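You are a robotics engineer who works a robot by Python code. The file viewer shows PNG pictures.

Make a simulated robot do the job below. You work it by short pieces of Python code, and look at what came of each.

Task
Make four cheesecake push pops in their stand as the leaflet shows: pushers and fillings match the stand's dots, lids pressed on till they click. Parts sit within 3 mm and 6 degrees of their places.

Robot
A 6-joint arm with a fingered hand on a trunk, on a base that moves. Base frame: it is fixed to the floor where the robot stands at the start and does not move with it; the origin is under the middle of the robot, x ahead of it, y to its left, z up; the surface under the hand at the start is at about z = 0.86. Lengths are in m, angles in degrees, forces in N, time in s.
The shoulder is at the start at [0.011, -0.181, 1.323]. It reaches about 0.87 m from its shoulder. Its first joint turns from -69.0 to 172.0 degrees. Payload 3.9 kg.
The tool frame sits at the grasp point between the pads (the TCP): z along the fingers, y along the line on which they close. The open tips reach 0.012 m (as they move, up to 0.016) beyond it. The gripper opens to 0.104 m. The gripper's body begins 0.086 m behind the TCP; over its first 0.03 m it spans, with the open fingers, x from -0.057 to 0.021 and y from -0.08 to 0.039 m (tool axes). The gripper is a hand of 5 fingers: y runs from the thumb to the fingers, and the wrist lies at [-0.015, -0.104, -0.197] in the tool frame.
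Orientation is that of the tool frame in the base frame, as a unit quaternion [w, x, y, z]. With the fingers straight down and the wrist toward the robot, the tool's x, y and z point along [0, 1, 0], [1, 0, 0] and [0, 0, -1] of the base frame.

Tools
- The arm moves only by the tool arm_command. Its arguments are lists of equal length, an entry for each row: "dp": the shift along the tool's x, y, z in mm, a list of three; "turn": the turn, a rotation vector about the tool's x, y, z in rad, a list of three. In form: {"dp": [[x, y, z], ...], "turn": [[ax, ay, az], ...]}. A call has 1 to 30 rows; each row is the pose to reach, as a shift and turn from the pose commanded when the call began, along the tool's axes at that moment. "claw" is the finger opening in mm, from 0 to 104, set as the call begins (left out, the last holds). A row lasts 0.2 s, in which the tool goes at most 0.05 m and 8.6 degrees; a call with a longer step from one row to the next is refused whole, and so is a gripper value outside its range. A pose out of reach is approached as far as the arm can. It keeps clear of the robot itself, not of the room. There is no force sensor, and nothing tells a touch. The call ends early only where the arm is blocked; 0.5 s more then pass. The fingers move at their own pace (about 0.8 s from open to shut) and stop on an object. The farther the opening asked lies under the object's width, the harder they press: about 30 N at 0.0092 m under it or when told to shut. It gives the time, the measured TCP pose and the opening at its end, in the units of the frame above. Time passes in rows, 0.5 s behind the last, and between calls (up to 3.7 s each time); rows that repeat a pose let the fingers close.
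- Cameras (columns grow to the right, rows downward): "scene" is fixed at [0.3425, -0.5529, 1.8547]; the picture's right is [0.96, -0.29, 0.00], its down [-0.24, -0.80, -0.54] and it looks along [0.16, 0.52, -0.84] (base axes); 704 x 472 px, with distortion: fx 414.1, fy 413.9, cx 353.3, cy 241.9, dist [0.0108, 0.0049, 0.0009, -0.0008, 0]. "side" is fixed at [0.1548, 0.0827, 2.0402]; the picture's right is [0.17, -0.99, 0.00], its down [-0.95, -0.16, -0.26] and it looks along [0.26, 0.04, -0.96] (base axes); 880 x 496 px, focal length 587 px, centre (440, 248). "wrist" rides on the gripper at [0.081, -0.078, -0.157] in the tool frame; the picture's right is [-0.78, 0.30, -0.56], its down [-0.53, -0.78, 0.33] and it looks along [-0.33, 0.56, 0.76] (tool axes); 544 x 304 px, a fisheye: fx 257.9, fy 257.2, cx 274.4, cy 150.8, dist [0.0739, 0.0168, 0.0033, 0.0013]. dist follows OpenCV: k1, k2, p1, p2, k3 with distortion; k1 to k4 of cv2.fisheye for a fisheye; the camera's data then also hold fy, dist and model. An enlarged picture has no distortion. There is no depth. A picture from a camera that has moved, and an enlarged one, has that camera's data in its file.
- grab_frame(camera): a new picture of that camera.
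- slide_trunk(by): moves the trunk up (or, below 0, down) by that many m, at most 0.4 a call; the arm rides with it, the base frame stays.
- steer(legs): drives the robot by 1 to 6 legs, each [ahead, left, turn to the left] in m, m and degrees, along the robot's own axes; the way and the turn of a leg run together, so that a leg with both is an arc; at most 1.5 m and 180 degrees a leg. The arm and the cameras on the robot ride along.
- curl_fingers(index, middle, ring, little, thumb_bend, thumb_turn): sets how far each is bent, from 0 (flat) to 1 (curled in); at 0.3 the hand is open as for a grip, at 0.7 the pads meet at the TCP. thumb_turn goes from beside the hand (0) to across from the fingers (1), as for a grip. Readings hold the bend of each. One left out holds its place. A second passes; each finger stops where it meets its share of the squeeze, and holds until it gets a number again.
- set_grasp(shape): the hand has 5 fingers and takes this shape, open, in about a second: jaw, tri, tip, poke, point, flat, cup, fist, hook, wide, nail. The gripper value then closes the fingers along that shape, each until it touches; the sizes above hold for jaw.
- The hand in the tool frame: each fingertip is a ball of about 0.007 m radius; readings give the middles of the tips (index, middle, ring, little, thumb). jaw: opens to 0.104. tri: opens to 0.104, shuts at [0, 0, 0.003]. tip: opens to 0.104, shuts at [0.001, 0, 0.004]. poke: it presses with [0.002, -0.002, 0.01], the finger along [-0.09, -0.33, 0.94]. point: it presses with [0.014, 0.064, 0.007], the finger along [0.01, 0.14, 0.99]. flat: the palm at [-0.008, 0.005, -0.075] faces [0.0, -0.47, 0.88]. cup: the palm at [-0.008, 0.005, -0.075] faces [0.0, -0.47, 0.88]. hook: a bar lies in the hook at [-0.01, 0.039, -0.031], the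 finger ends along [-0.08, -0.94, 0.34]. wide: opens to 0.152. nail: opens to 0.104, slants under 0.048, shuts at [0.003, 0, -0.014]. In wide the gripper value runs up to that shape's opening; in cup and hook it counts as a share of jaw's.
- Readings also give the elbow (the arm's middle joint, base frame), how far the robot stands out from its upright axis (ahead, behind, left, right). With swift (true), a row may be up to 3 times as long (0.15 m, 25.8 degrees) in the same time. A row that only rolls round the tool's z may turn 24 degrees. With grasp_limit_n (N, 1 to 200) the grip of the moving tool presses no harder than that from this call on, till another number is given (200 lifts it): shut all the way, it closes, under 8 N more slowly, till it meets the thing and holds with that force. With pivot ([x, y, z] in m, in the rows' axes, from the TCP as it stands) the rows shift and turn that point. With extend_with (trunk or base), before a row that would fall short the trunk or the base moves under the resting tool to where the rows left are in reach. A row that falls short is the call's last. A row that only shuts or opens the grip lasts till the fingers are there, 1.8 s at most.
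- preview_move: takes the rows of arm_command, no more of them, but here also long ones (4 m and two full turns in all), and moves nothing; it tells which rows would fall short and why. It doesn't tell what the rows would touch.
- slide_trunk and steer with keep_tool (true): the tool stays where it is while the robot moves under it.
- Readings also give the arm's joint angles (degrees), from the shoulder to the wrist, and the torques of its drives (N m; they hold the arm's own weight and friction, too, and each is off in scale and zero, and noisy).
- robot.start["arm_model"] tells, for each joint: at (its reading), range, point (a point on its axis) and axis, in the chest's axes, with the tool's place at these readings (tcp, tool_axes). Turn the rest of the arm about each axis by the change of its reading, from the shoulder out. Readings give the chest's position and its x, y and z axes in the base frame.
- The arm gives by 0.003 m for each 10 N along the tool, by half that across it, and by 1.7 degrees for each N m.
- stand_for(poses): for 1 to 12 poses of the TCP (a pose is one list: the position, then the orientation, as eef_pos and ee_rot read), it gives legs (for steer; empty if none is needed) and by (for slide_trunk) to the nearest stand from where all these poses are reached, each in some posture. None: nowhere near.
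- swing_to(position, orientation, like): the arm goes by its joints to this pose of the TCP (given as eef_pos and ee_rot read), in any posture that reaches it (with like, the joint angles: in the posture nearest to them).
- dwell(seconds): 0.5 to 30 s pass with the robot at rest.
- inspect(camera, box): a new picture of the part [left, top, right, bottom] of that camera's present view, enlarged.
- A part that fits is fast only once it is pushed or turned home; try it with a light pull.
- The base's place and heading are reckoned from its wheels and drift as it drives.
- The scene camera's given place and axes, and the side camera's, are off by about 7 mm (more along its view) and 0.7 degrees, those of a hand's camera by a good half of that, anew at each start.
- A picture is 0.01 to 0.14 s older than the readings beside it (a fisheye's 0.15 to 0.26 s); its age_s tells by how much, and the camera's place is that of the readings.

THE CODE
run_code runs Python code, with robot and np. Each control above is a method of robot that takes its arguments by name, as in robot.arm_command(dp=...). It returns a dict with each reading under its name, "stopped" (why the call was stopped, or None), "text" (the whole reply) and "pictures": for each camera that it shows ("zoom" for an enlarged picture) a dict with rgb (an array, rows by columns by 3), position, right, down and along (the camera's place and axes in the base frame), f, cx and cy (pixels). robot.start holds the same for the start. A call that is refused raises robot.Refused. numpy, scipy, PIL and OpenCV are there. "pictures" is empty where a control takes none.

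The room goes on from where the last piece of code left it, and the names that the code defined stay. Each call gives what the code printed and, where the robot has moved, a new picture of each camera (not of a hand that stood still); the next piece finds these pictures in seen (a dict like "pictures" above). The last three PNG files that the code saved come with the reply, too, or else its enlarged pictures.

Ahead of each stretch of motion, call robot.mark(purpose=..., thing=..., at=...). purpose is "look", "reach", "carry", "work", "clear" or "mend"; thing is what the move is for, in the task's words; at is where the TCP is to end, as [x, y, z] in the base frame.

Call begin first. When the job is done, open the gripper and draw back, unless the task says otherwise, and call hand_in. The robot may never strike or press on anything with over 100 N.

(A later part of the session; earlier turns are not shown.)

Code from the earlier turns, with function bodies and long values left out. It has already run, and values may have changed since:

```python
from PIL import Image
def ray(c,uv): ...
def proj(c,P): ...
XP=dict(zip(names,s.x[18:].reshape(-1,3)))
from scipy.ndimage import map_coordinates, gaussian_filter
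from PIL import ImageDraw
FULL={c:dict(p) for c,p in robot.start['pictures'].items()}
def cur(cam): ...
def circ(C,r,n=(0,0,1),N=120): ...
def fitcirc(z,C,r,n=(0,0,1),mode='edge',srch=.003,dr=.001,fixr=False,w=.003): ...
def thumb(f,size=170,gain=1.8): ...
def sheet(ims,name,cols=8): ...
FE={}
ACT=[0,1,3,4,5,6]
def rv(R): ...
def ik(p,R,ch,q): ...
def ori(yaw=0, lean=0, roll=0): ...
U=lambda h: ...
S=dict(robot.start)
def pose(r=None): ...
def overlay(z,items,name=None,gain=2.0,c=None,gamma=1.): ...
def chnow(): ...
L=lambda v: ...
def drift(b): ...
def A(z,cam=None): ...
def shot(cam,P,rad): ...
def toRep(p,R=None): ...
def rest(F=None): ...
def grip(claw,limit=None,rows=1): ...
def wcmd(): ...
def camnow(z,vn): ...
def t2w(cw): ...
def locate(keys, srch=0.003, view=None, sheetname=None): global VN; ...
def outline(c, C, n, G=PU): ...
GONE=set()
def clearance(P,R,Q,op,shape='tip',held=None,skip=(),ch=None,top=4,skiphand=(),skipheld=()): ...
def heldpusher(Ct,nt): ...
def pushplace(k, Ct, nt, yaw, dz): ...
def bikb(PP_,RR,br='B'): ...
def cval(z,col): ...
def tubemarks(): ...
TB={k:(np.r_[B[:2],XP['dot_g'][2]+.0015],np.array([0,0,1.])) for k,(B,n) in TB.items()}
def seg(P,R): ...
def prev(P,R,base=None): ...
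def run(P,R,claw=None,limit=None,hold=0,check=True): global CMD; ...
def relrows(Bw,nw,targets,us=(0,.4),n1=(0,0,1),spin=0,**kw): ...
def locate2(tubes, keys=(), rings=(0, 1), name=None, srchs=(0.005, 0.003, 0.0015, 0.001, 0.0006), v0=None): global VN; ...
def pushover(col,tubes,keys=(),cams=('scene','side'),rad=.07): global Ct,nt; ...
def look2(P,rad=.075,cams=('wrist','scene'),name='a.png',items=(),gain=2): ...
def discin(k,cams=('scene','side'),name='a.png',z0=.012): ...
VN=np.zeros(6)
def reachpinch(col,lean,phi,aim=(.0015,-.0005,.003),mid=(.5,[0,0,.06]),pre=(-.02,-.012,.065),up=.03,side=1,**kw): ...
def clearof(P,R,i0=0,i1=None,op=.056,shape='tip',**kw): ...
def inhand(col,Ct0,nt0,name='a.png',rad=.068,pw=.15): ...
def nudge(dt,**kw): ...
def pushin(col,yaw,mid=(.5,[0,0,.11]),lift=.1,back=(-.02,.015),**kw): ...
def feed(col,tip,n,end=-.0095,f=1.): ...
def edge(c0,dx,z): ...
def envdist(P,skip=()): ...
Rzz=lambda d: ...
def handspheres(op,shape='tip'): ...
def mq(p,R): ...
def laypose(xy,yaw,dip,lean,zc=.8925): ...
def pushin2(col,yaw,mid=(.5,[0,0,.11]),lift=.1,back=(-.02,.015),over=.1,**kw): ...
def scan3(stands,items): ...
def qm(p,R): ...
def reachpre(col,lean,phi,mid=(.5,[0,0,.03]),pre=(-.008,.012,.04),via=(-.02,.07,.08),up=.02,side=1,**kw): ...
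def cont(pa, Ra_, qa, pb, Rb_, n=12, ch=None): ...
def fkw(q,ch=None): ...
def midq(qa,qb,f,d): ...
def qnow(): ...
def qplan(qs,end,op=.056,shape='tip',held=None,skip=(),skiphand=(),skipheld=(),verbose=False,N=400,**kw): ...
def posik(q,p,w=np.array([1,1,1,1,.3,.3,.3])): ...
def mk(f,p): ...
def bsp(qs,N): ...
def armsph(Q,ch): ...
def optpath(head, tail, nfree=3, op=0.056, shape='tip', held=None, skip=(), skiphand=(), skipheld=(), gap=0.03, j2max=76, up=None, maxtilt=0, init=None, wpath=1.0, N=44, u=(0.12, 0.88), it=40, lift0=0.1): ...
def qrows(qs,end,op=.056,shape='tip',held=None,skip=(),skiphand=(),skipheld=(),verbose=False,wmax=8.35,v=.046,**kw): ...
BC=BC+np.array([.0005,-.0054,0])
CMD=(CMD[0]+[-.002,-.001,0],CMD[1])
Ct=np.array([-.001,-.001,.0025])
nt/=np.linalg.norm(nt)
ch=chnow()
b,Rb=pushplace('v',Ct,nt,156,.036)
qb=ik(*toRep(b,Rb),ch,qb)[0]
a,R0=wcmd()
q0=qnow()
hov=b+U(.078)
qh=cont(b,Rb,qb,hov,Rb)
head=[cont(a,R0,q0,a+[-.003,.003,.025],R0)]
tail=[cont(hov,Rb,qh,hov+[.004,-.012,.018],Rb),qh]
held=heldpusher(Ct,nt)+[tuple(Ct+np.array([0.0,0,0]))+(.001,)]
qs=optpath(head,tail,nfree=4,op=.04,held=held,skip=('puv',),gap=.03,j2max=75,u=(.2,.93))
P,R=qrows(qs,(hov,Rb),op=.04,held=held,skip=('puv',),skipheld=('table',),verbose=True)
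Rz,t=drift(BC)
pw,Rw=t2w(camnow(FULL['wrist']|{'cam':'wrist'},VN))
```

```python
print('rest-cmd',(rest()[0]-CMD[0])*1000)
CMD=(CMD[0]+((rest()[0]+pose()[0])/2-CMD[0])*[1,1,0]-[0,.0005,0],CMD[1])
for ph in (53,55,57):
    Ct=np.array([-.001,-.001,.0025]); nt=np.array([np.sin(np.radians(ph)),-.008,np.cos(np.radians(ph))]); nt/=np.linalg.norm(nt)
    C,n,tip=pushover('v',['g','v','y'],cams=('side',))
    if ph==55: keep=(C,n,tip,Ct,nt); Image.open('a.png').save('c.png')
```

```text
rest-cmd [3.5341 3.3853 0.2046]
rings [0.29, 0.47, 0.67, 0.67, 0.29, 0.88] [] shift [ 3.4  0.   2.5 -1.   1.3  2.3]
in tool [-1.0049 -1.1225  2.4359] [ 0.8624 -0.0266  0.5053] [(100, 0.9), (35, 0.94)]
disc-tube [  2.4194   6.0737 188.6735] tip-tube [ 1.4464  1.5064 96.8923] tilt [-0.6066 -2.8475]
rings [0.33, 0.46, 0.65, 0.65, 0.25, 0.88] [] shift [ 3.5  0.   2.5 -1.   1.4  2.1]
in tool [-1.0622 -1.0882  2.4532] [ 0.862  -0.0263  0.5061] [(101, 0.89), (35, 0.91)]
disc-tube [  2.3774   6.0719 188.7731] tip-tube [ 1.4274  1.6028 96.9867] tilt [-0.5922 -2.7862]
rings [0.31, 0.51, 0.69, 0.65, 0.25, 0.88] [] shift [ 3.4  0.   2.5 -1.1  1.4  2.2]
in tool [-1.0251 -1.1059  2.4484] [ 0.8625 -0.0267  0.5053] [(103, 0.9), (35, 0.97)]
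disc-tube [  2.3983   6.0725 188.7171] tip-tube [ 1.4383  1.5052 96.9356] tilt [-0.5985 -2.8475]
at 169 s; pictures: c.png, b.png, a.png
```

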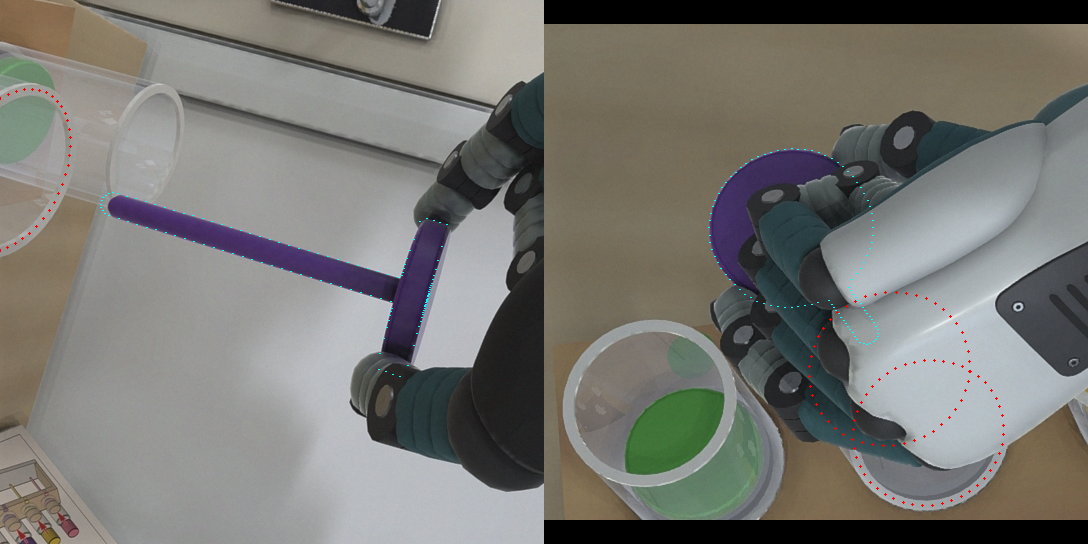

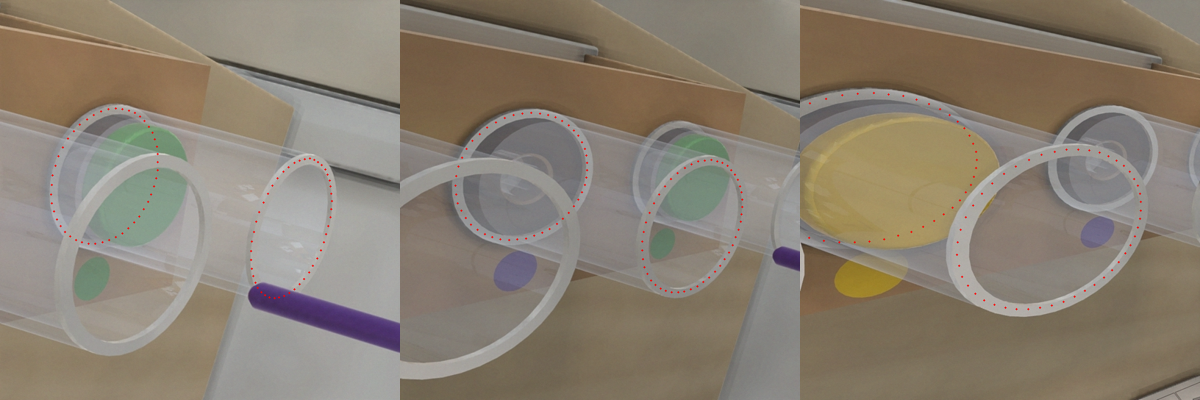

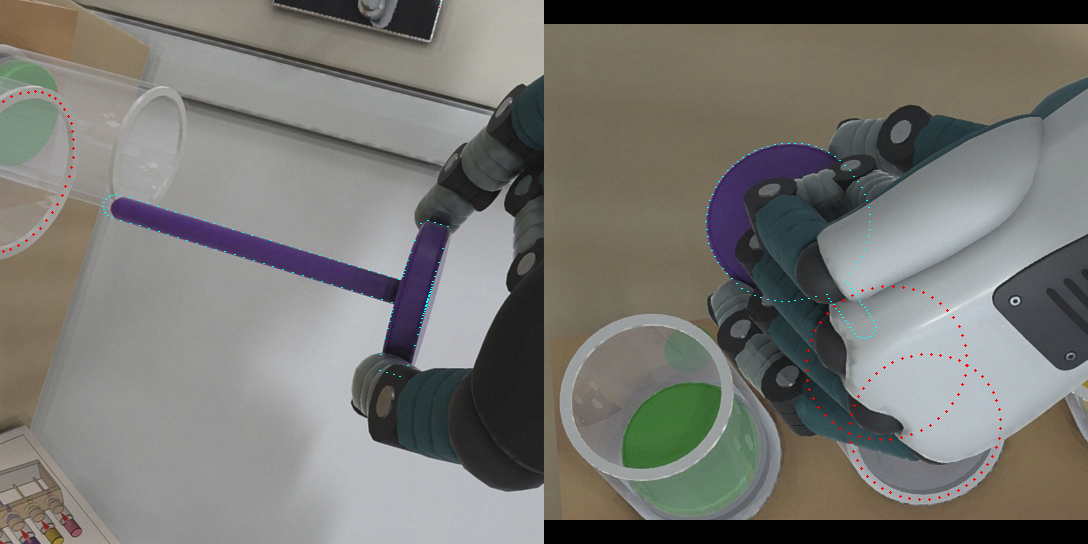

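```python
def rodaxis(col,C,n,name='a.png'):
    z=shot('wrist',C+n*.046,.056); c=A(z); V=cval(z,col)
    s=np.arange(.075,.105,.0001); uv=proj(c,C+n*s[:,None]); v=map_coordinates(V,[uv[:,1],uv[:,0]],order=1,mode='nearest')
    k=np.argmax(v[:-6]-v[6:])+3; o,d=ray(c,uv[k]); 
    # the tip is a ball of 3.3 mm: its middle lies one radius inside the outline
    e=n-d*(n@d); e/=np.linalg.norm(e); Pt=C+n*s[k]-e*.0033; d=(Pt-o)/np.linalg.norm(Pt-o)
    bq=(o-C)@d; disc=bq**2-(o-C)@(o-C)+(.0919-.0033)**2; ts=[-bq+sg*np.sqrt(max(disc,0)) for sg in(1,-1)]
    m=max([(o+d*t-C)/(.0919-.0033) for t in ts],key=lambda m:m@n); print('tip seen at',s[k],'new tilt',np.degrees(m[:2]))
    im=overlay(z,[],gain=2); dr=ImageDraw.Draw(im); u,vv=outline(c,C,m)
    for x in u[vv]: dr.point(tuple(x),fill=(0,255,255))
    im.save(name); return m
n2=rodaxis('v',C,n)
pw,Rw=t2w(camnow(FULL['wrist']|{'cam':'wrist'},VN)); print(Rw.T@n2,np.degrees(np.arctan2(*(Rw.T@n2)[[0,2]])),(C+n2*.0919-TB['v'][0])*1000)
```

```text
tip seen at 0.08960000000000042 new tilt [-0.5471  0.5793]
[ 0.8337 -0.0029  0.5521] 56.489185839758264 [ 1.5207  7.0017 96.8259]
at 169 s; pictures: a.png
```

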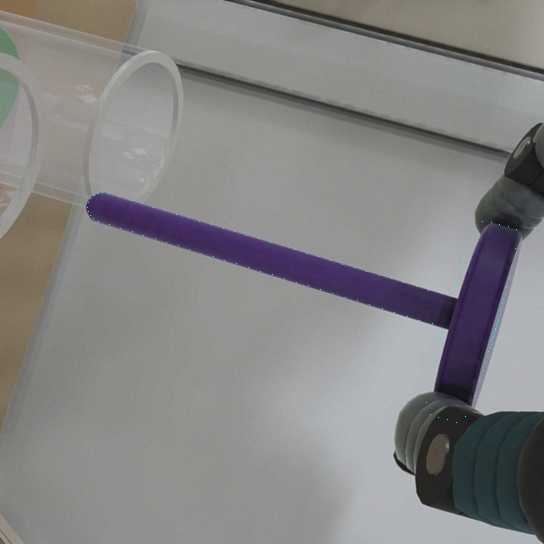

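```python
n=n2; nt=Rw.T@n; tip=C+n*.0919; B=TB['v'][0]
P,R=relrows(tip,-n,[B+U(.085),B+U(.06),B+U(.017)],us=(0,.4),v=.025); run(P,R)
cur('side');cur('scene')
nt_keep=nt.copy()
C,n,tip=pushover('v',['g','v','y'],cams=('side',))
pw,Rw=t2w(camnow(FULL['wrist']|{'cam':'wrist'},VN)); print('true-cmd',(pw-wcmd()[0])*1000)
print('by kept axis: tip',(C+Rw@nt_keep*.0919-B)*1000)
n2=rodaxis('v',C,Rw@nt_keep,'c.png'); print((C+n2*.0919-B)*1000)
```

```text
rows 9 margin 15.3 step 2.1 every row is in reach
off mm [-1.1198 -0.3477 -0.2001] deg [-0.3955  0.1347 -0.3446]
t 170.8 pos [0.4182 0.3126 1.0774] z [ 0.348   0.7555 -0.5552] yaw 155.5 open 0.0355 q [29.7, -8.2, 0.0, 96.8, 36.8, -79.5, -108.5] base [0.0274, -0.1814, 57.1]
rings [0.31, 0.53, 0.4, 0.68] [] shift [ 3.9  2.   0.8 -0.8  2.1  0.5]
in tool [-1.5548 -0.3456  3.6168] [ 0.8621 -0.0306  0.5059] [(89, 0.89), (37, 0.59)]
disc-tube [  0.4981  -0.6069 109.4498] tip-tube [ 1.2422 -6.6319 17.7505] tilt [ 0.4639 -3.7564]
true-cmd [0.6312 0.5646 4.1175]
by kept axis: tip [ 0.9651 -1.046  17.5569]
tip seen at 0.09320000000000052 new tilt [ 0.2779 -1.2807]
[ 0.9439 -2.661  17.5738]
at 171 s; pictures: scene, wrist, side, b.png, a.png, c.png
```

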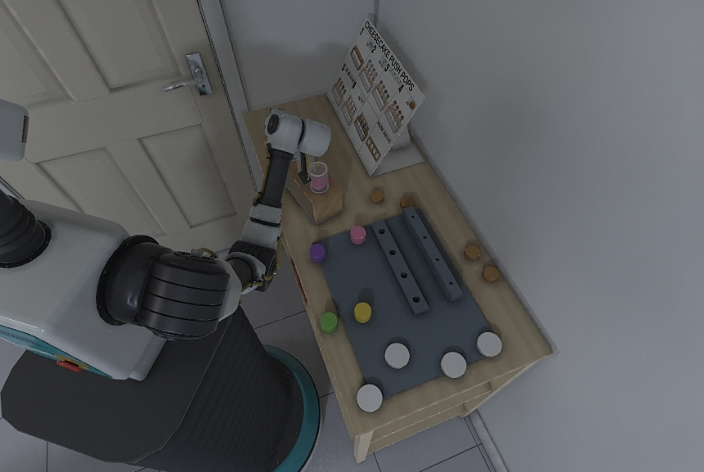

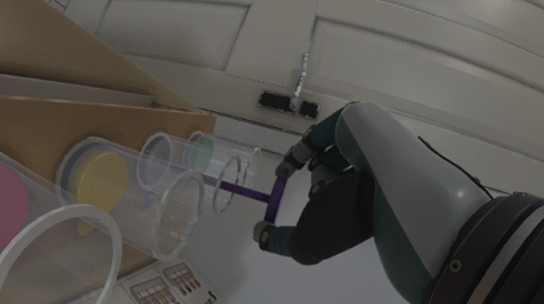

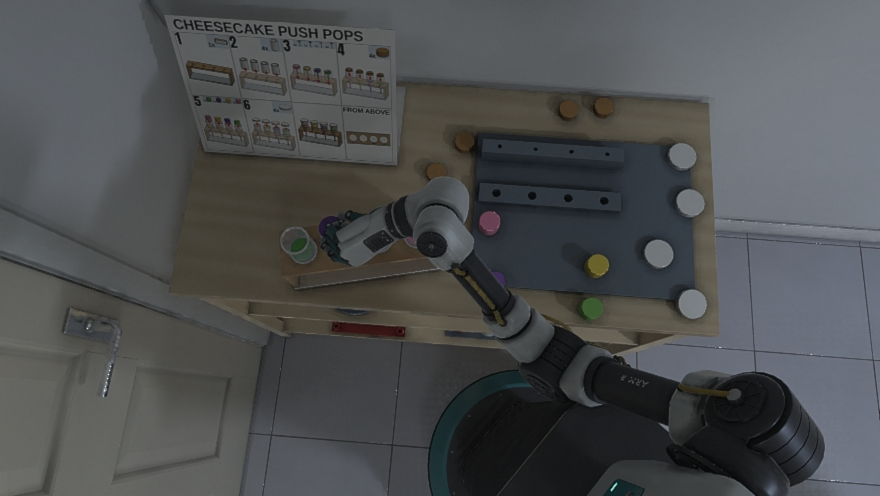

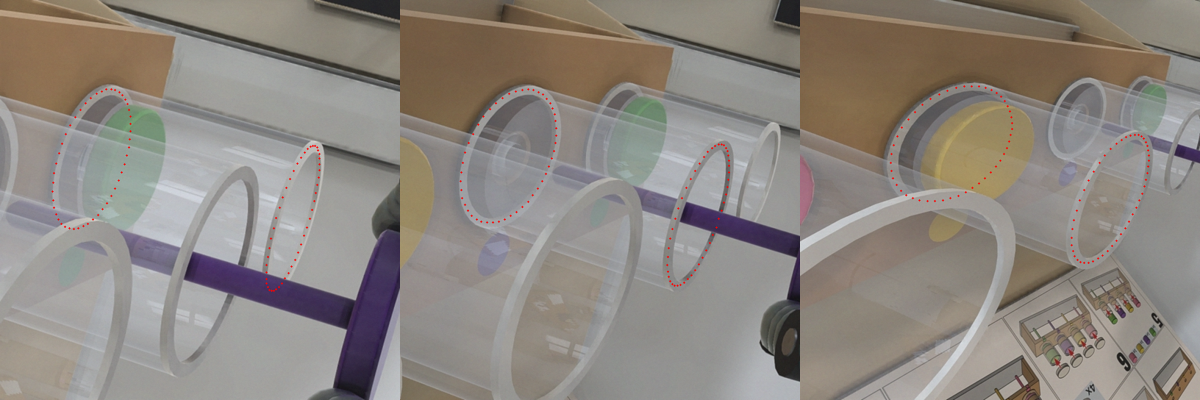

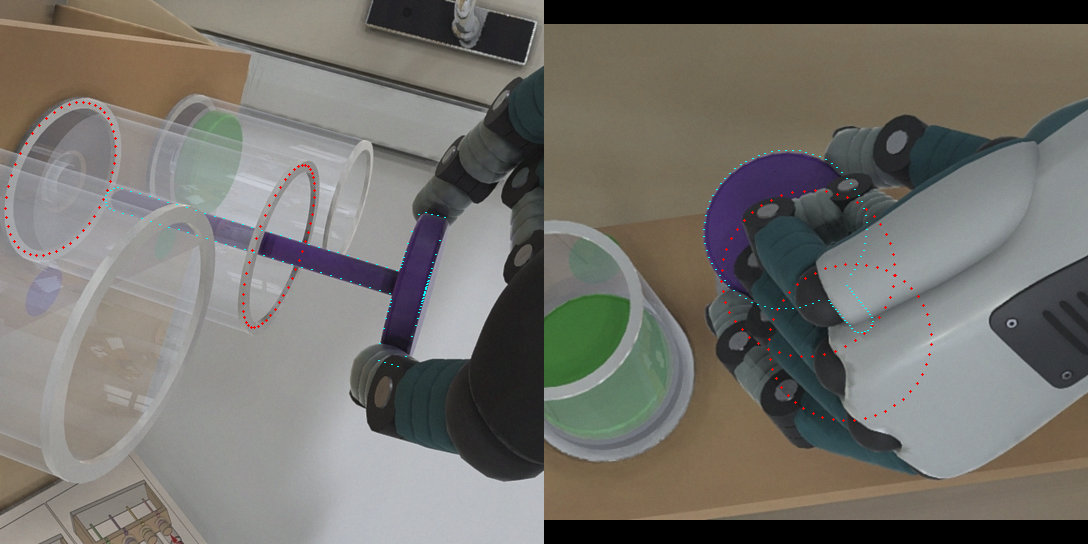

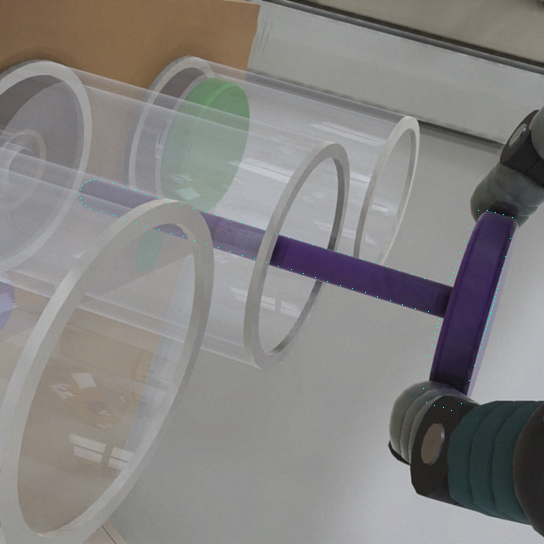

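```python
tip=B+np.array([.00095,-.0015,.0176]); n=tip-C; n/=np.linalg.norm(n)
robot.mark(purpose='carry',thing='violet pusher',at=L(wcmd()[0]-U(.026)))
feed('v',tip,n,end=-.0085)
cur('side');cur('scene')
nt=nt_keep.copy()
C,n,tip=pushover('v',['g','v','y'],cams=('side',))
```

```text
rows 8 margin 15.8 step 0.8 every row is in reach
off mm [-1.6068  0.5105 -0.4799] deg [-0.355   0.2435 -0.2367]
t 172.7 pos [0.4172 0.3141 1.051 ] z [ 0.3429  0.7619 -0.5495] yaw 155.6 open 0.0355 q [27.7, -7.6, 0.0, 94.2, 38.6, -75.7, -111.4] base [0.0274, -0.1814, 57.1]
rings [0.35, 0.46, 0.47] [] shift [3.1 2.  0.3 0.1 1.5 0.4]
in tool [-1.8339  0.105   3.0793] [0.8294 0.0069 0.5587] [(85, 0.8), (37, 0.84)]
disc-tube [-0.3168 -0.6568 82.5938] tip-tube [-1.069   1.0041 -9.2881] tilt [-0.4689  1.0355]
at 173 s; pictures: scene, wrist, side, b.png, a.png
```

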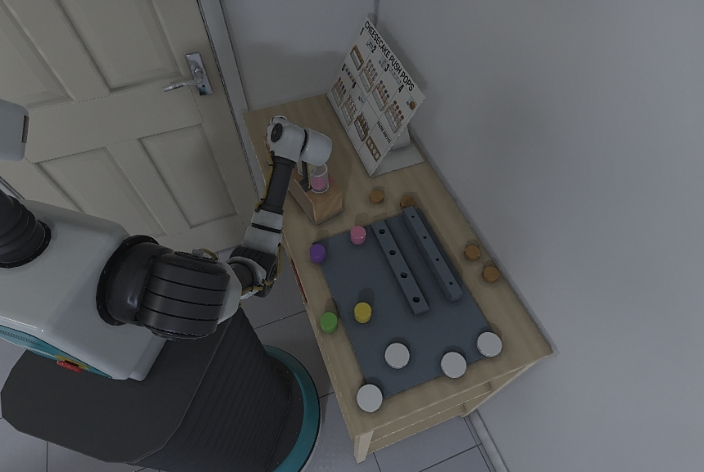

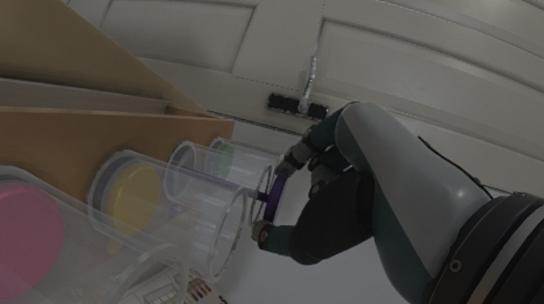

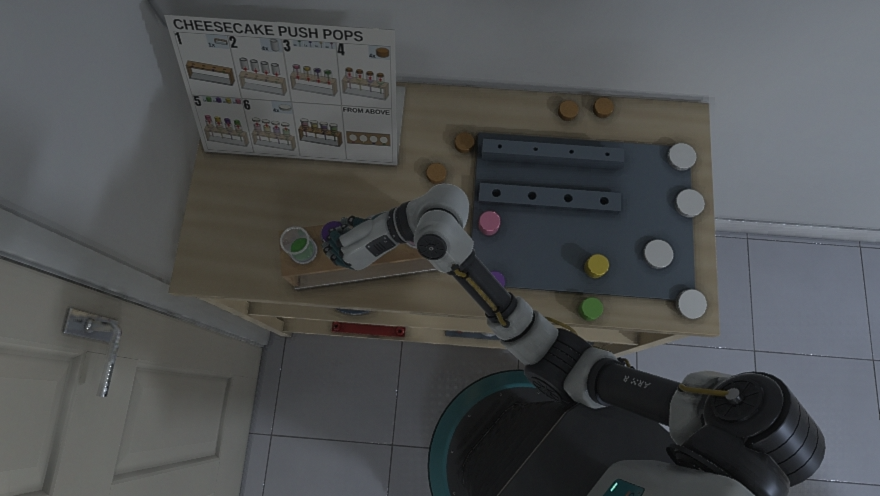

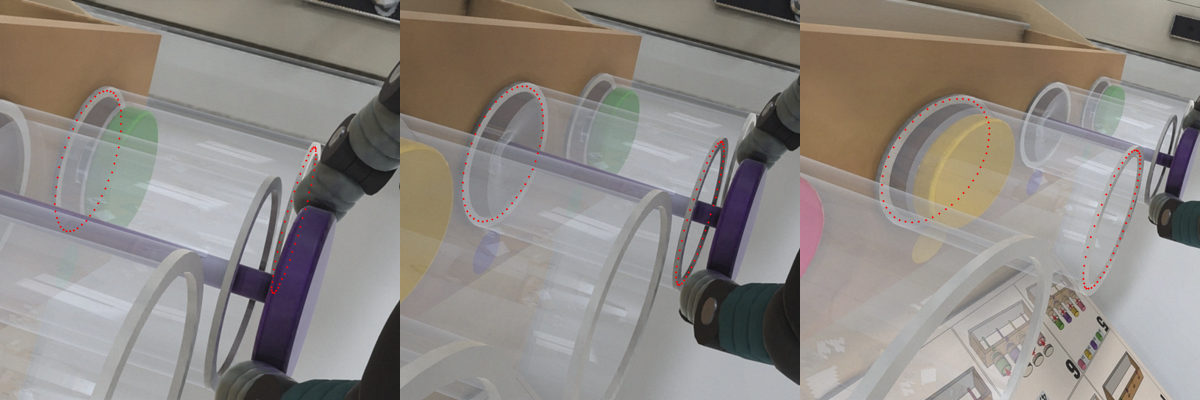

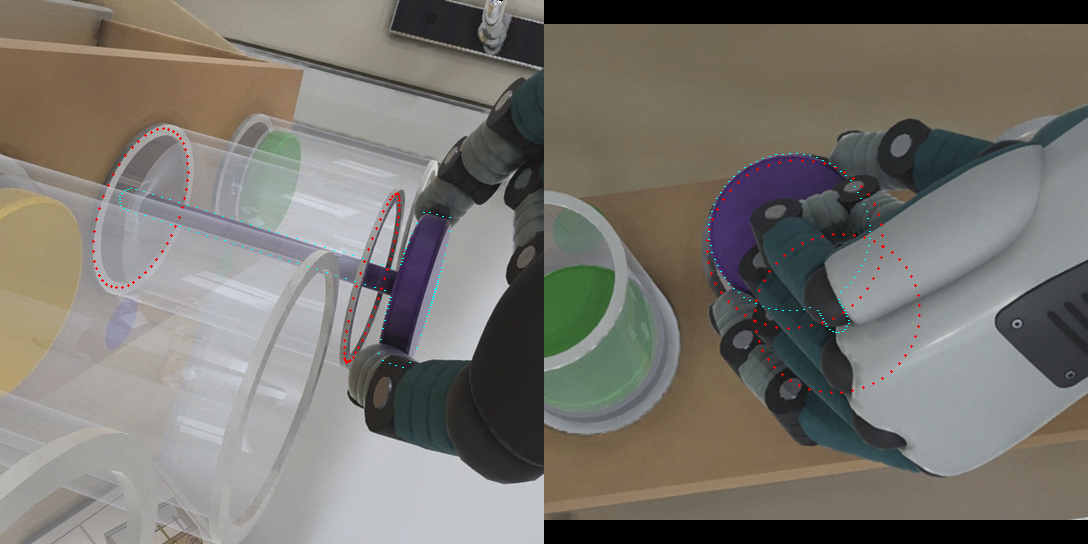

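```python
robot.mark(purpose='clear',thing='violet pusher',at=L(wcmd()[0]))
grip(54)
cur('side');cur('scene');cur('wrist')
look2(TB['v'][0]+U(.035),.075,cams=('wrist','side'))
z=shot('side',np.array([.80,.42,1.02]),.13); Image.fromarray(np.clip(z['rgb']*1.8,0,255).astype(np.uint8)).save('b.png')
z=shot('side',np.array([.72,.56,.95]),.10); Image.fromarray(np.clip(z['rgb']*1.8,0,255).astype(np.uint8)).save('c.png')
```

```text
t 174.0 pos [0.4171 0.3142 1.0514] z [ 0.3429  0.7619 -0.5495] yaw 155.6 open 0.0544 q [27.8, -7.6, 0.0, 94.3, 38.6, -75.7, -111.4] base [0.0274, -0.1814, 57.1]
[[-0.0001, 0.0339, 0.0038], [-0.0094, -0.0044, -0.0464], [-0.0247, -0.0065, -0.0565], [-0.0361, -0.009, -0.0621], [0.0, -0.035, 0.003]] [0.48, 0.93, 0.96, 0.97, 0.49, 1.0]
at 174 s; pictures: scene, wrist, side, a.png, b.png, c.png
```

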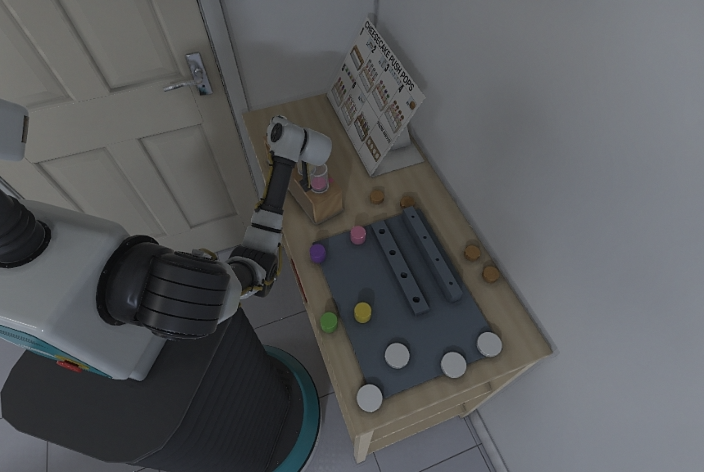

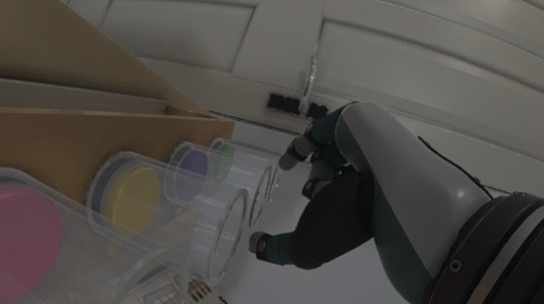

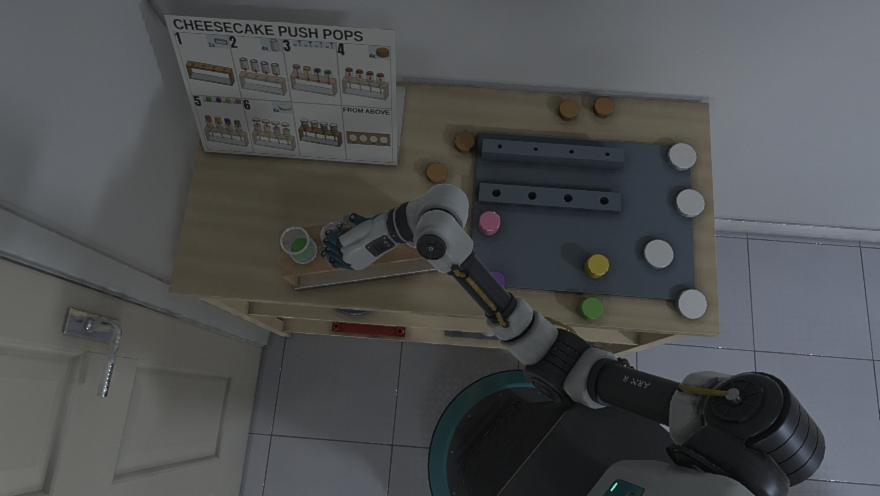

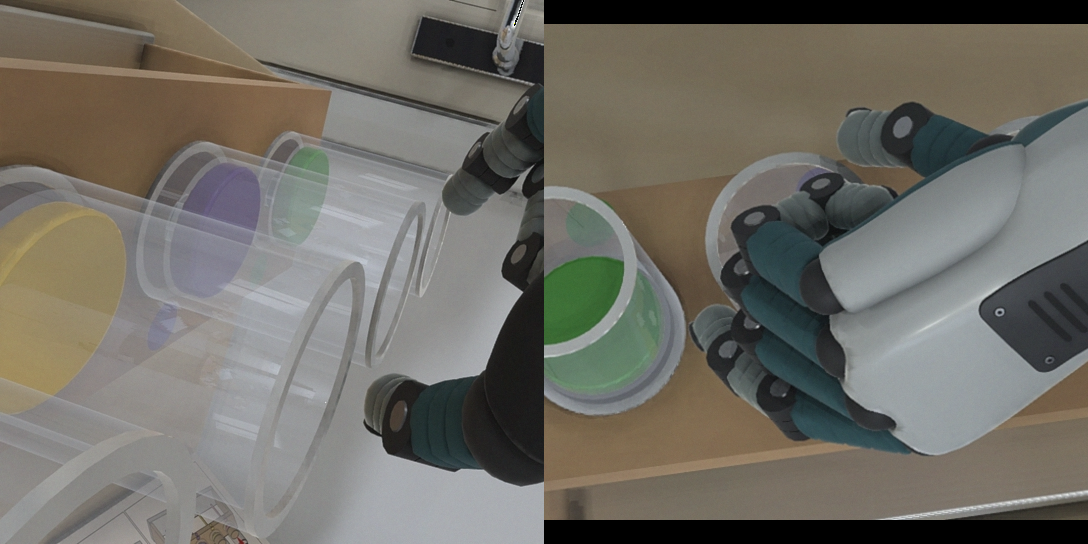

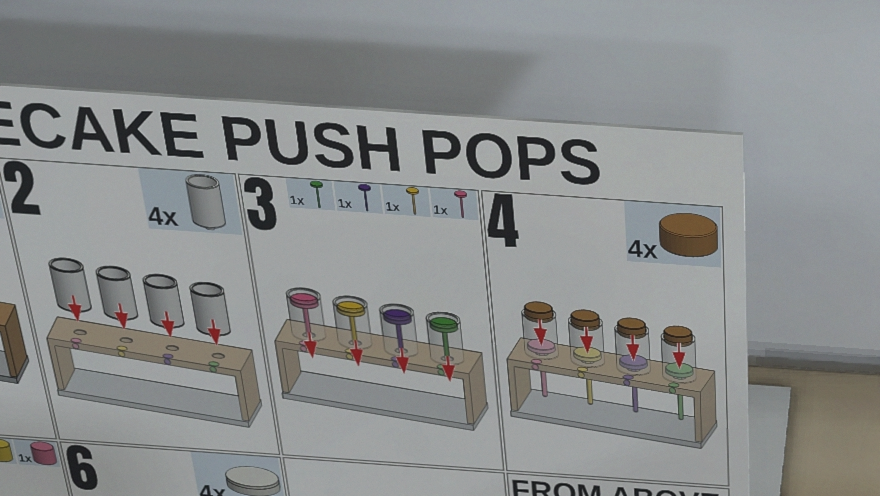

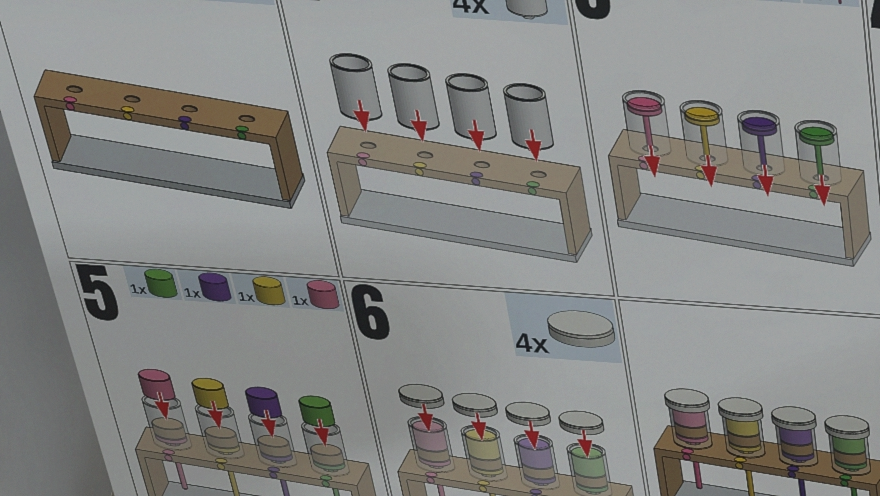

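```python
ch=chnow()
def qms(ps,Rs):
    Rz,t=drift(BC); P_=((np.array(ps)-t)@Rz-ch[0])@ch[1]; R_=ch[1].T@Rz.T@np.array(Rs); q,m,_=bikb(P_,R_)
    m=np.minimum.reduce([m,80-q[:,1],-q[:,5]-5,2*(q[:,1]+.45*q[:,0]-1)]); return q,m
for k in ('crust1','crust2','crust3','crust4'):
    print(k,XP[k]); cand=[(y,0,r) for y in range(0,121,10) for r in (0,-8,-16,-24)]
    Rs=[ori(*c) for c in cand]; ps=[XP[k]+U(.0)]*len(cand); q,m=qms(ps,Rs); q2,m2=qms([p+U(.04) for p in ps],Rs)
    for c,R_,p,qq,mm,mm2 in zip(cand,Rs,ps,q,m,m2):
        if min(mm,mm2)<8: continue
        cl=clearance(toRep(p)[None],toRep(p,R_)[1][None],qq[None],.054,'tri',skip=(k,'table'),top=2)
        if cl[0][0]>=6 and (c[2]==0 or k in('crust3','crust4')): print('  ',c,round(mm),round(mm2),[(x[0],x[1],x[2]) for x in cl])
```

```text
crust1 [0.635  0.1735 0.8802]
   (60, 0, 0) 33 34 [(15, 'hand', 'tube p'), (39, 'hand', 'leaflet')]
   (70, 0, 0) 35 36 [(33, 'hand', 'tube p'), (39, 'hand', 'leaflet')]
   (80, 0, 0) 33 37 [(39, 'hand', 'tray'), (40, 'hand', 'leaflet')]
   (90, 0, 0) 24 36 [(38, 'hand', 'tray'), (40, 'hand', 'leaflet')]
crust2 [0.7153 0.1253 0.8802]
   (10, 0, 0) 17 29 [(15, 'hand', 'tray'), (20, 'hand', 'rail small')]
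   (20, 0, 0) 22 33 [(9, 'hand', 'tray'), (20, 'hand', 'rail small')]
crust3 [ 0.8291 -0.0883  0.8802]
   (10, 0, 0) 25 36 [(6, 'hand', 'wall'), (36, 'hand', 'tray')]
   (10, 0, -8) 19 32 [(6, 'hand', 'wall'), (36, 'hand', 'tray')]
   (10, 0, -16) 9 25 [(7, 'hand', 'wall'), (36, 'hand', 'tray')]
   (20, 0, 0) 26 37 [(6, 'hand', 'wall'), (37, 'hand', 'tray')]
   (20, 0, -8) 24 35 [(8, 'hand', 'wall'), (37, 'hand', 'tray')]
   (20, 0, -16) 20 32 [(9, 'hand', 'wall'), (37, 'hand', 'tray')]
   (20, 0, -24) 13 27 [(11, 'hand', 'wall'), (36, 'hand', 'rail small')]
   (30, 0, 0) 24 36 [(6, 'hand', 'wall'), (39, 'hand', 'tray')]
   (30, 0, -8) 26 37 [(10, 'hand', 'wall'), (39, 'hand', 'tray')]
   (30, 0, -16) 26 37 [(13, 'hand', 'wall'), (40, 'hand', 'rail small')]
   (30, 0, -24) 23 35 [(13, 'hand', 'wall'), (35, 'hand', 'rail small')]
   (40, 0, -8) 26 38 [(10, 'hand', 'wall'), (42, 'hand', 'crust4')]
   (40, 0, -16) 30 40 [(16, 'hand', 'wall'), (41, 'hand', 'rail small')]
   (40, 0, -24) 30 40 [(17, 'hand', 'wall'), (35, 'hand', 'rail small')]
   (50, 0, -8) 23 36 [(8, 'hand', 'wall'), (36, 'hand', 'crust4')]
   (50, 0, -16) 31 41 [(16, 'hand', 'wall'), (36, 'hand', 'crust4')]
   (50, 0, -24) 34 43 [(21, 'hand', 'wall'), (35, 'hand', 'crust4')]
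   (60, 0, -8) 10 30 [(7, 'hand', 'wall'), (30, 'hand', 'crust4')]
   (60, 0, -16) 29 39 [(15, 'hand', 'wall'), (30, 'hand', 'crust4')]
   (60, 0, -24) 35 41 [(22, 'hand', 'wall'), (29, 'hand', 'crust4')]
   (70, 0, -16) 23 36 [(14, 'hand', 'wall'), (25, 'hand', 'crust4')]
   (70, 0, -24) 35 38 [(22, 'hand', 'wall'), (24, 'hand', 'crust4')]
   (80, 0, -24) 30 36 [(20, 'hand', 'crust4'), (23, 'hand', 'wall')]
   (90, 0, -24) 17 34 [(17, 'hand', 'crust4'), (25, 'hand', 'wall')]
crust4 [ 0.8486 -0.1638  0.8802]
   (50, 0, -24) 33 35 [(8, 'hand', 'wall'), (21, 'hand', 'crust3')]
   (60, 0, -24) 33 32 [(9, 'hand', 'wall'), (15, 'hand', 'crust3')]
   (70, 0, -24) 32 30 [(9, 'hand', 'wall'), (11, 'hand', 'crust3')]
   (80, 0, -24) 22 28 [(9, 'hand', 'crust3'), (10, 'hand', 'wall')]
at 174 s; pictures: none, as the robot has not moved
```

```python
for k in ('crust1','crust2','crust3','crust4'):
    print(k,XP[k]); cand=[(y,0,r) for y in range(0,111,10) for r in (0,-12,-24,-32)]
    Rs=[ori(*c) for c in cand]; ps=[XP[k]+U(-.001)]*len(cand); q,m=qms(ps,Rs); q2,m2=qms([p+U(.04) for p in ps],Rs)
    for c,R_,p,qq,mm,mm2 in zip(cand,Rs,ps,q,m,m2):
        if min(mm,mm2)<12: continue
        cl=clearance(toRep(p)[None],toRep(p,R_)[1][None],qq[None],.054,'tip',skip=(k,'table')+tuple('crust%d'%i for i in range(1,int(k[-1]))),top=2)
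        if cl[0][0]>=9 and (c[2] in(0,-12) or k in('crust4',)): print('  ',c,round(mm),round(mm2),[(x[0],x[2]) for x in cl],np.round(qq[ACT]).astype(int))
for k in 'gvyp':
    for r in (0,-12,-24,-32):
        ys=list(range(40,131,10)); Rs=[ori(y,0,r) for y in ys]; p=TB[k][0]+U(.083); q,m=qms([p]*len(ys),Rs); q2,m2=qms([p+U(.03)]*len(ys),Rs)
        print(k,r,dict(zip(ys,np.minimum(m,m2).clip(-9).round().astype(int).tolist())),np.round(q[4,ACT]).astype(int))
```

```text
crust1 [0.635  0.1735 0.8802]
   (60, 0, 0) 33 34 [(15, 'tube p'), (39, 'tube p')] [ 36  10  55  14 -55 -10]
   (70, 0, 0) 35 36 [(33, 'tube p'), (40, 'leaflet')] [ 38  12  53  24 -57 -24]
   (80, 0, 0) 33 37 [(39, 'tray'), (40, 'leaflet')] [ 41  14  48  32 -59 -38]
   (80, 0, -12) 33 33 [(28, 'tube p'), (38, 'tube p')] [ 35  10  57  18 -55 -35]
   (90, 0, 0) 23 36 [(38, 'tray'), (42, 'leaflet')] [ 47  15  38  39 -61 -53]
   (90, 0, -12) 35 36 [(38, 'tray'), (42, 'leaflet')] [ 37  12  55  27 -58 -48]
   (100, 0, -12) 36 38 [(38, 'tray'), (46, 'leaflet')] [ 40  14  51  35 -61 -62]
   (110, 0, -12) 28 39 [(39, 'tray'), (42, 'crust2')] [ 45  15  43  42 -64 -76]
crust2 [0.7153 0.1253 0.8802]
   (10, 0, 0) 16 28 [(14, 'tray'), (20, 'rail small')] [ 45  10  31 -22 -50  52]
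   (20, 0, 0) 22 33 [(9, 'tray'), (19, 'rail small')] [ 43  12  37 -13 -49  38]
crust3 [ 0.8291 -0.0883  0.8802]
   (20, 0, 0) 25 37 [(9, 'wall'), (37, 'tray')] [ 33  35  40  19 -44  16]
   (20, 0, -12) 22 34 [(11, 'wall'), (37, 'tray')] [ 36  31  37   1 -46  21]
   (30, 0, -12) 26 37 [(14, 'wall'), (39, 'tray')] [ 33  33  41  11 -44   7]
   (40, 0, -12) 28 39 [(13, 'wall'), (42, 'crust4')] [ 32  35  43  22 -43  -8]
   (50, 0, -12) 27 38 [(12, 'wall'), (36, 'crust4')] [ 33  37  42  34 -44 -25]
   (60, 0, -12) 23 36 [(11, 'wall'), (30, 'crust4')] [ 36  38  38  46 -45 -44]
crust4 [ 0.8486 -0.1638  0.8802]
   (40, 0, -32) 32 41 [(9, 'wall'), (39, 'rail small')] [ 23  36  47  -1 -38   2]
   (50, 0, -24) 33 35 [(10, 'wall'), (47, 'rail small')] [ 21  41  50  27 -38 -20]
   (50, 0, -32) 30 37 [(14, 'wall'), (39, 'rail small')] [ 19  38  51  12 -35 -12]
   (60, 0, -24) 32 32 [(9, 'wall'), (50, 'rail small')] [ 21  44  50  42 -37 -39]
   (60, 0, -32) 27 33 [(17, 'wall'), (42, 'rail small')] [ 16  41  54  28 -32 -29]
   (70, 0, -24) 31 30 [(9, 'wall'), (55, 'rail small')] [ 23  46  46  58 -40 -59]
   (70, 0, -32) 27 31 [(18, 'wall'), (45, 'rail small')] [ 15  45  55  47 -32 -50]
   (80, 0, -24) 21 28 [(10, 'wall'), (61, 'rail small')] [ 30  47  36  71 -45 -83]
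   (80, 0, -32) 31 28 [(19, 'wall'), (45, 'rail small')] [ 18  48  51  66 -36 -74]
   (90, 0, -32) 25 26 [(21, 'wall'), (50, 'rail small')] [ 25  49  40  81 -43 -99]
g 0 {40: -4, 50: -3, 60: -1, 70: 1, 80: 3, 90: 5, 100: 7, 110: 9, 120: -9, 130: -9} [ 55 -20  51  -6 -71 -10]
g -12 {40: -4, 50: -4, 60: -5, 70: -5, 80: -3, 90: 0, 100: 2, 110: 4, 120: 7, 130: 9} [ 53 -24  51 -20 -67 -11]
g -24 {40: -9, 50: -9, 60: -6, 70: -9, 80: -9, 90: -9, 100: -9, 110: -4, 120: 2, 130: 5} [ 50 -28  48 -36 -62 -10]
g -32 {40: -9, 50: -9, 60: -7, 70: -9, 80: -9, 90: -9, 100: -9, 110: -9, 120: -8, 130: 0} [ 49 -29  46 -46 -59  -8]
v 0 {40: -9, 50: -9, 60: -7, 70: -3, 80: 3, 90: 8, 100: 10, 110: 12, 120: 14, 130: 15} [ 44 -17  74  -3 -83 -15]
v -12 {40: -9, 50: -9, 60: -9, 70: -9, 80: -9, 90: -5, 100: 1, 110: 8, 120: 10, 130: 12} [ 42 -22  74 -18 -77 -20]
v -24 {40: -9, 50: -9, 60: -9, 70: -9, 80: -9, 90: -9, 100: -9, 110: -8, 120: 0, 130: 8} [ 39 -27  72 -33 -70 -22]
v -32 {40: -9, 50: -9, 60: -9, 70: -9, 80: -9, 90: -9, 100: -9, 110: -9, 120: -9, 130: -1} [ 37 -30  70 -43 -65 -22]
y 0 {40: -9, 50: -9, 60: -6, 70: 0, 80: 7, 90: 14, 100: 15, 110: 12, 120: 10, 130: 7} [ 36 -12  90   2 -91 -18]
y -12 {40: -9, 50: -9, 60: -9, 70: -9, 80: -9, 90: -2, 100: 5, 110: 12, 120: 13, 130: 11} [ 34 -19  90 -14 -86 -26]
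y -24 {40: -9, 50: -9, 60: -9, 70: -9, 80: -9, 90: -9, 100: -9, 110: -4, 120: 5, 130: 14} [ 31 -25  89 -28 -77 -31]
y -32 {40: -9, 50: -9, 60: -9, 70: -9, 80: -9, 90: -9, 100: -9, 110: -9, 120: -5, 130: 6} [ 28 -28  88 -38 -70 -33]
p 0 {40: -9, 50: -6, 60: 1, 70: 8, 80: 12, 90: 11, 100: 9, 110: 7, 120: 4, 130: 1} [ 29  -4 104  10 -98 -18]
p -12 {40: -9, 50: -9, 60: -9, 70: -8, 80: -2, 90: 6, 100: 12, 110: 10, 120: 8, 130: 6} [ 27 -12 105  -7 -93 -28]
p -24 {40: -9, 50: -9, 60: -9, 70: -9, 80: -9, 90: -9, 100: -4, 110: 7, 120: 14, 130: 12} [ 24 -20 104 -22 -84 -37]
p -32 {40: -9, 50: -9, 60: -9, 70: -9, 80: -9, 90: -9, 100: -9, 110: -5, 120: 7, 130: 17} [ 21 -24 103 -32 -76 -41]
at 174 s; pictures: none, as the robot has not moved
```

```python
PIN=np.array([0,-.001,.0035])
def graspcyl(k,yaw,roll=0,depth=.0055,lean=0):
    R=ori(yaw,lean,roll); return XP[k]-U(depth)-R@PIN,R
def qat(p,R,seed=None):
    ch=chnow(); q,m=qms([p],[R]); q,e=ik(*toRep(p,R),ch,q[0] if seed is None else seed)
    if e>1e-4: raise RuntimeError('no posture')
    return q
def reachcyl(k,g,Rg,up=.03,over=(.045,.02),op=.054,shape='tip',nfree=3,gap=.028,first=(0,0,0),show=False,**kw):
    a,R0=wcmd(); q0=qnow(); qg=qat(g,Rg)
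    head=[cont(a,R0,q0,a+U(up)+first,R0)]; tail=[cont(g,Rg,qg,g+U(h),Rg) for h in over]+[qg]
    qs=optpath(head,tail,nfree=nfree,op=op,shape=shape,gap=gap,u=(.25,.62),**kw)
    P,R=qrows(qs,(g,Rg),op=op,shape=shape,skiphand=('table',),verbose=show); print(prev(P,R)); return P,R
g,Rg=graspcyl('crust1',80)
P,R=reachcyl('crust1',g,Rg,show=True)
```

```text
rows 20 margin 16.2 step 7.4 j2 max 14 end [ 42.  13.  47.  32. -59. -38.]
  clear [(5, 'hand', 'crust1', 'row 16', 'sph 11'), (9, 'hand', 'tube v', 'row 0', 'sph 0'), (18, 'hand', 'tube y', 'row 0', 'sph 12'), (27, 'hand', 'tube g', 'row 0', 'sph 0')]
[[ 420  313 1059   28   -7   94   39  -76 -111]
 [ 429  311 1070   29   -6   95   39  -77 -107]
 [ 445  305 1073   30   -5   95   38  -77 -102]
 [ 465  297 1072   31   -3   94   37  -76  -96]
 [ 489  286 1065   31    0   93   36  -75  -89]
 [ 509  273 1054   32    2   91   36  -74  -82]
 [ 525  260 1039   32    4   89   35  -74  -75]
 [ 541  248 1022   33    6   86   34  -74  -69]
 [ 558  238 1003   33    7   82   33  -72  -62]
 [ 574  227  985   34    8   78   32  -71  -56]
 [ 590  215  967   36   10   73   31  -70  -51]
 [ 605  203  951   37   11   68   31  -68  -45]
 [ 618  191  936   38   12   63   31  -67  -40]
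 [ 628  180  921   40   13   58   31  -66  -37]
 [ 634  174  902   41   14   53   31  -63  -36]
 [ 635  173  887   41   14   49   32  -60  -37]
 [ 635  172  880   42   14   47   32  -59  -38]
 [ 635  172  879   42   13   47   32  -59  -38]
 [ 635  172  878   42   13   47   32  -59  -38]
 [ 635  172  878   42   13   47   32  -59  -38]]
(True, 'every row is in reach')
at 174 s; pictures: scene, wrist, side
```

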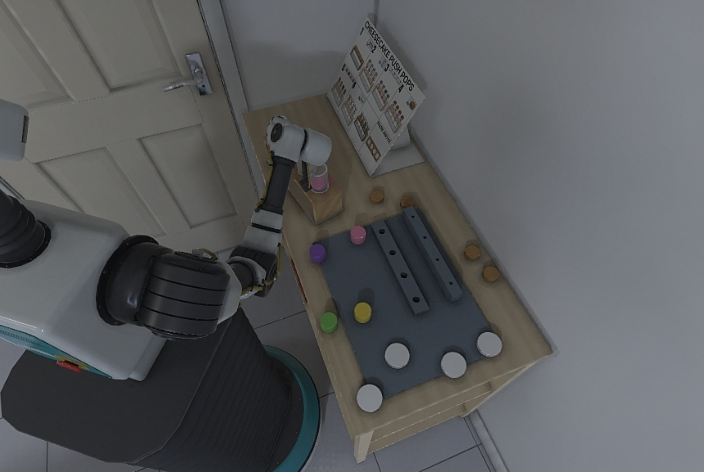

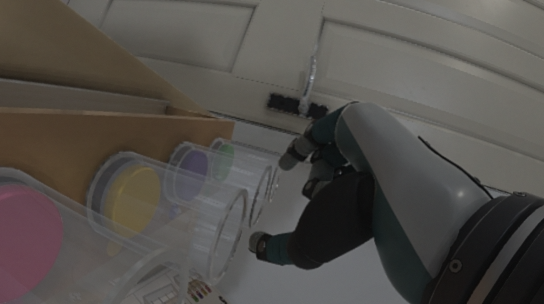

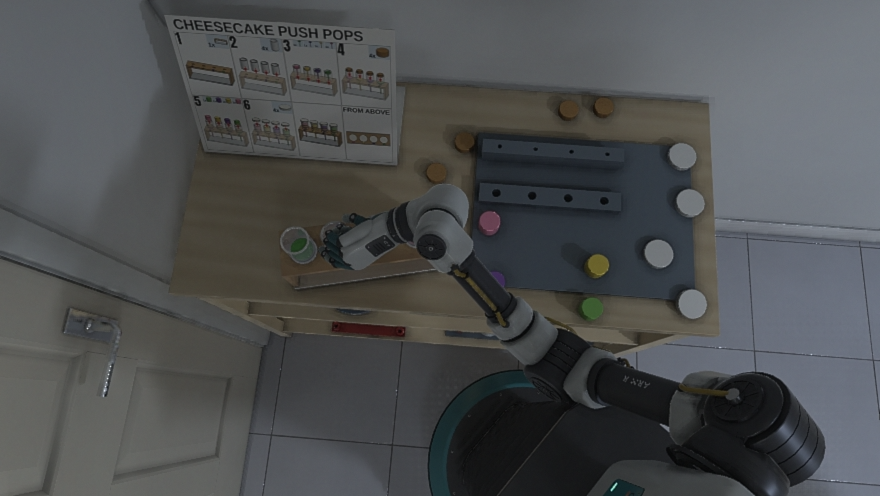

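```python
LM=['rs1','rs2','rs4','rb1','rb2','rb3','rb4','dot_p','dot_y','crust1','crust2','crust3','crust4','fill_p','fill_v','fill_y','fill_g','lid1']
def visible(keys,margin=8):
    c=camnow(FULL['wrist']|{'cam':'wrist'},np.zeros(6)); out=[]; pw,Rw=t2w(c); hs=handspheres(S['opening'],'tip'); H=pw+hs[:,:3]@Rw.T
    for k in keys:
        if k in GONE: continue
        P=XP[k]; v=P-c['position']; D=np.linalg.norm(v); v=v/D
        if v@c['along']<.45 or D>.42 or -v[2]<.35: continue
        uv=proj(c,circ(P,FE[k][0],(0,0,1),12))
        if uv[:,0].min()<margin or uv[:,0].max()>544-margin or uv[:,1].min()<margin or uv[:,1].max()>304-margin: continue
        t=(H-c['position'])@v; d=np.linalg.norm(H-c['position']-t[:,None]*v,axis=1)-hs[:,3]
        if (d[(t>.03)&(t<D-.02)]<.002).any(): continue
        out.append(k)
    return out
def topintool(k,r=None,extra=(),name='a.png',srch=.003,C0=None):
    # the top of a part that stands on the table, in the tool frame
    cur('wrist'); cur('side'); cur('scene'); r=r or FE[k][0]
    keys=[x for x in visible(LM) if x!=k]+list(extra); cw,o=locate(keys,srch=.004); pw,Rw=t2w(cw)
    C0=XP[k] if C0 is None else C0
    f=fitcirc(shot('wrist',C0,r+.02),C0,r,srch=srch,dr=.0004); f['name']=k; ims=[thumb(f,size=400,gain=2)]
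    for cam in ('side','scene'):
        f2=fitcirc(shot(cam,C0,r+.02),C0,r,srch=srch,dr=.0004); f2['name']=k; ims.append(thumb(f2,size=400,gain=2)); print(cam,np.round((f2['C']-XP[k])*1000,1),round(f2['inl'],2),end='; ')
    sheet(ims,name); Tt=Rw.T@(f['C']-pw); ft=np.array(S['fingertips'])[[0,4]]
    print('wrist',np.round((f['C']-XP[k])*1000,1),round(f['inl'],2),'dia %.1f'%(f['r']*2000),'true-cmd',np.round((pw-wcmd()[0])*1000,1))
    ftw=pw+ft@Rw.T; print('top in tool',Tt*1000,'tips below top',(f['C'][2]-ftw[:,2])*1000,'mid of tips - centre',(ftw.mean(0)-f['C'])[:2]*1000,'tilt',np.degrees(rv(Rw@wcmd()[1].T)))
    return Tt,Rw.T@np.array([0,0,1.]),f['C'],ftw
robot.mark(purpose='reach',thing='first crust',at=L(g))
run(P,R,claw=58)
Tt,ut,Cw,ftw=topintool('crust1')
```

```text
rows 20 margin 16.2 step 7.4 every row is in reach
off mm [-2.6704 -1.2055 -0.5684] deg [-0.1978  0.3627 -0.2638]
t 178.2 pos [0.6322 0.1711 0.8776] z [-0.0063 -0.0034 -1.    ] yaw 79.6 open 0.0588 q [40.2, 13.1, 0.0, 50.0, 30.9, -60.1, -36.5] base [0.0274, -0.1814, 57.1]
located by [] shift [0. 0. 0. 0. 0. 0.] res None
side [-0.7 -0.1  0. ] 0.48; scene [-0. -0.  0.] 0.52; wrist [-0.  0.  0.] 0.73 dia 42.1 true-cmd [-1.9 -2.3  0.6]
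top in tool [-1.4389  1.6325 -1.457 ] tips below top [5.4482 4.5332] mid of tips - centre [-1.7493 -1.171 ] tilt [-0.272   0.3563 -0.1615]
at 178 s; pictures: scene, wrist, side, a.png
```

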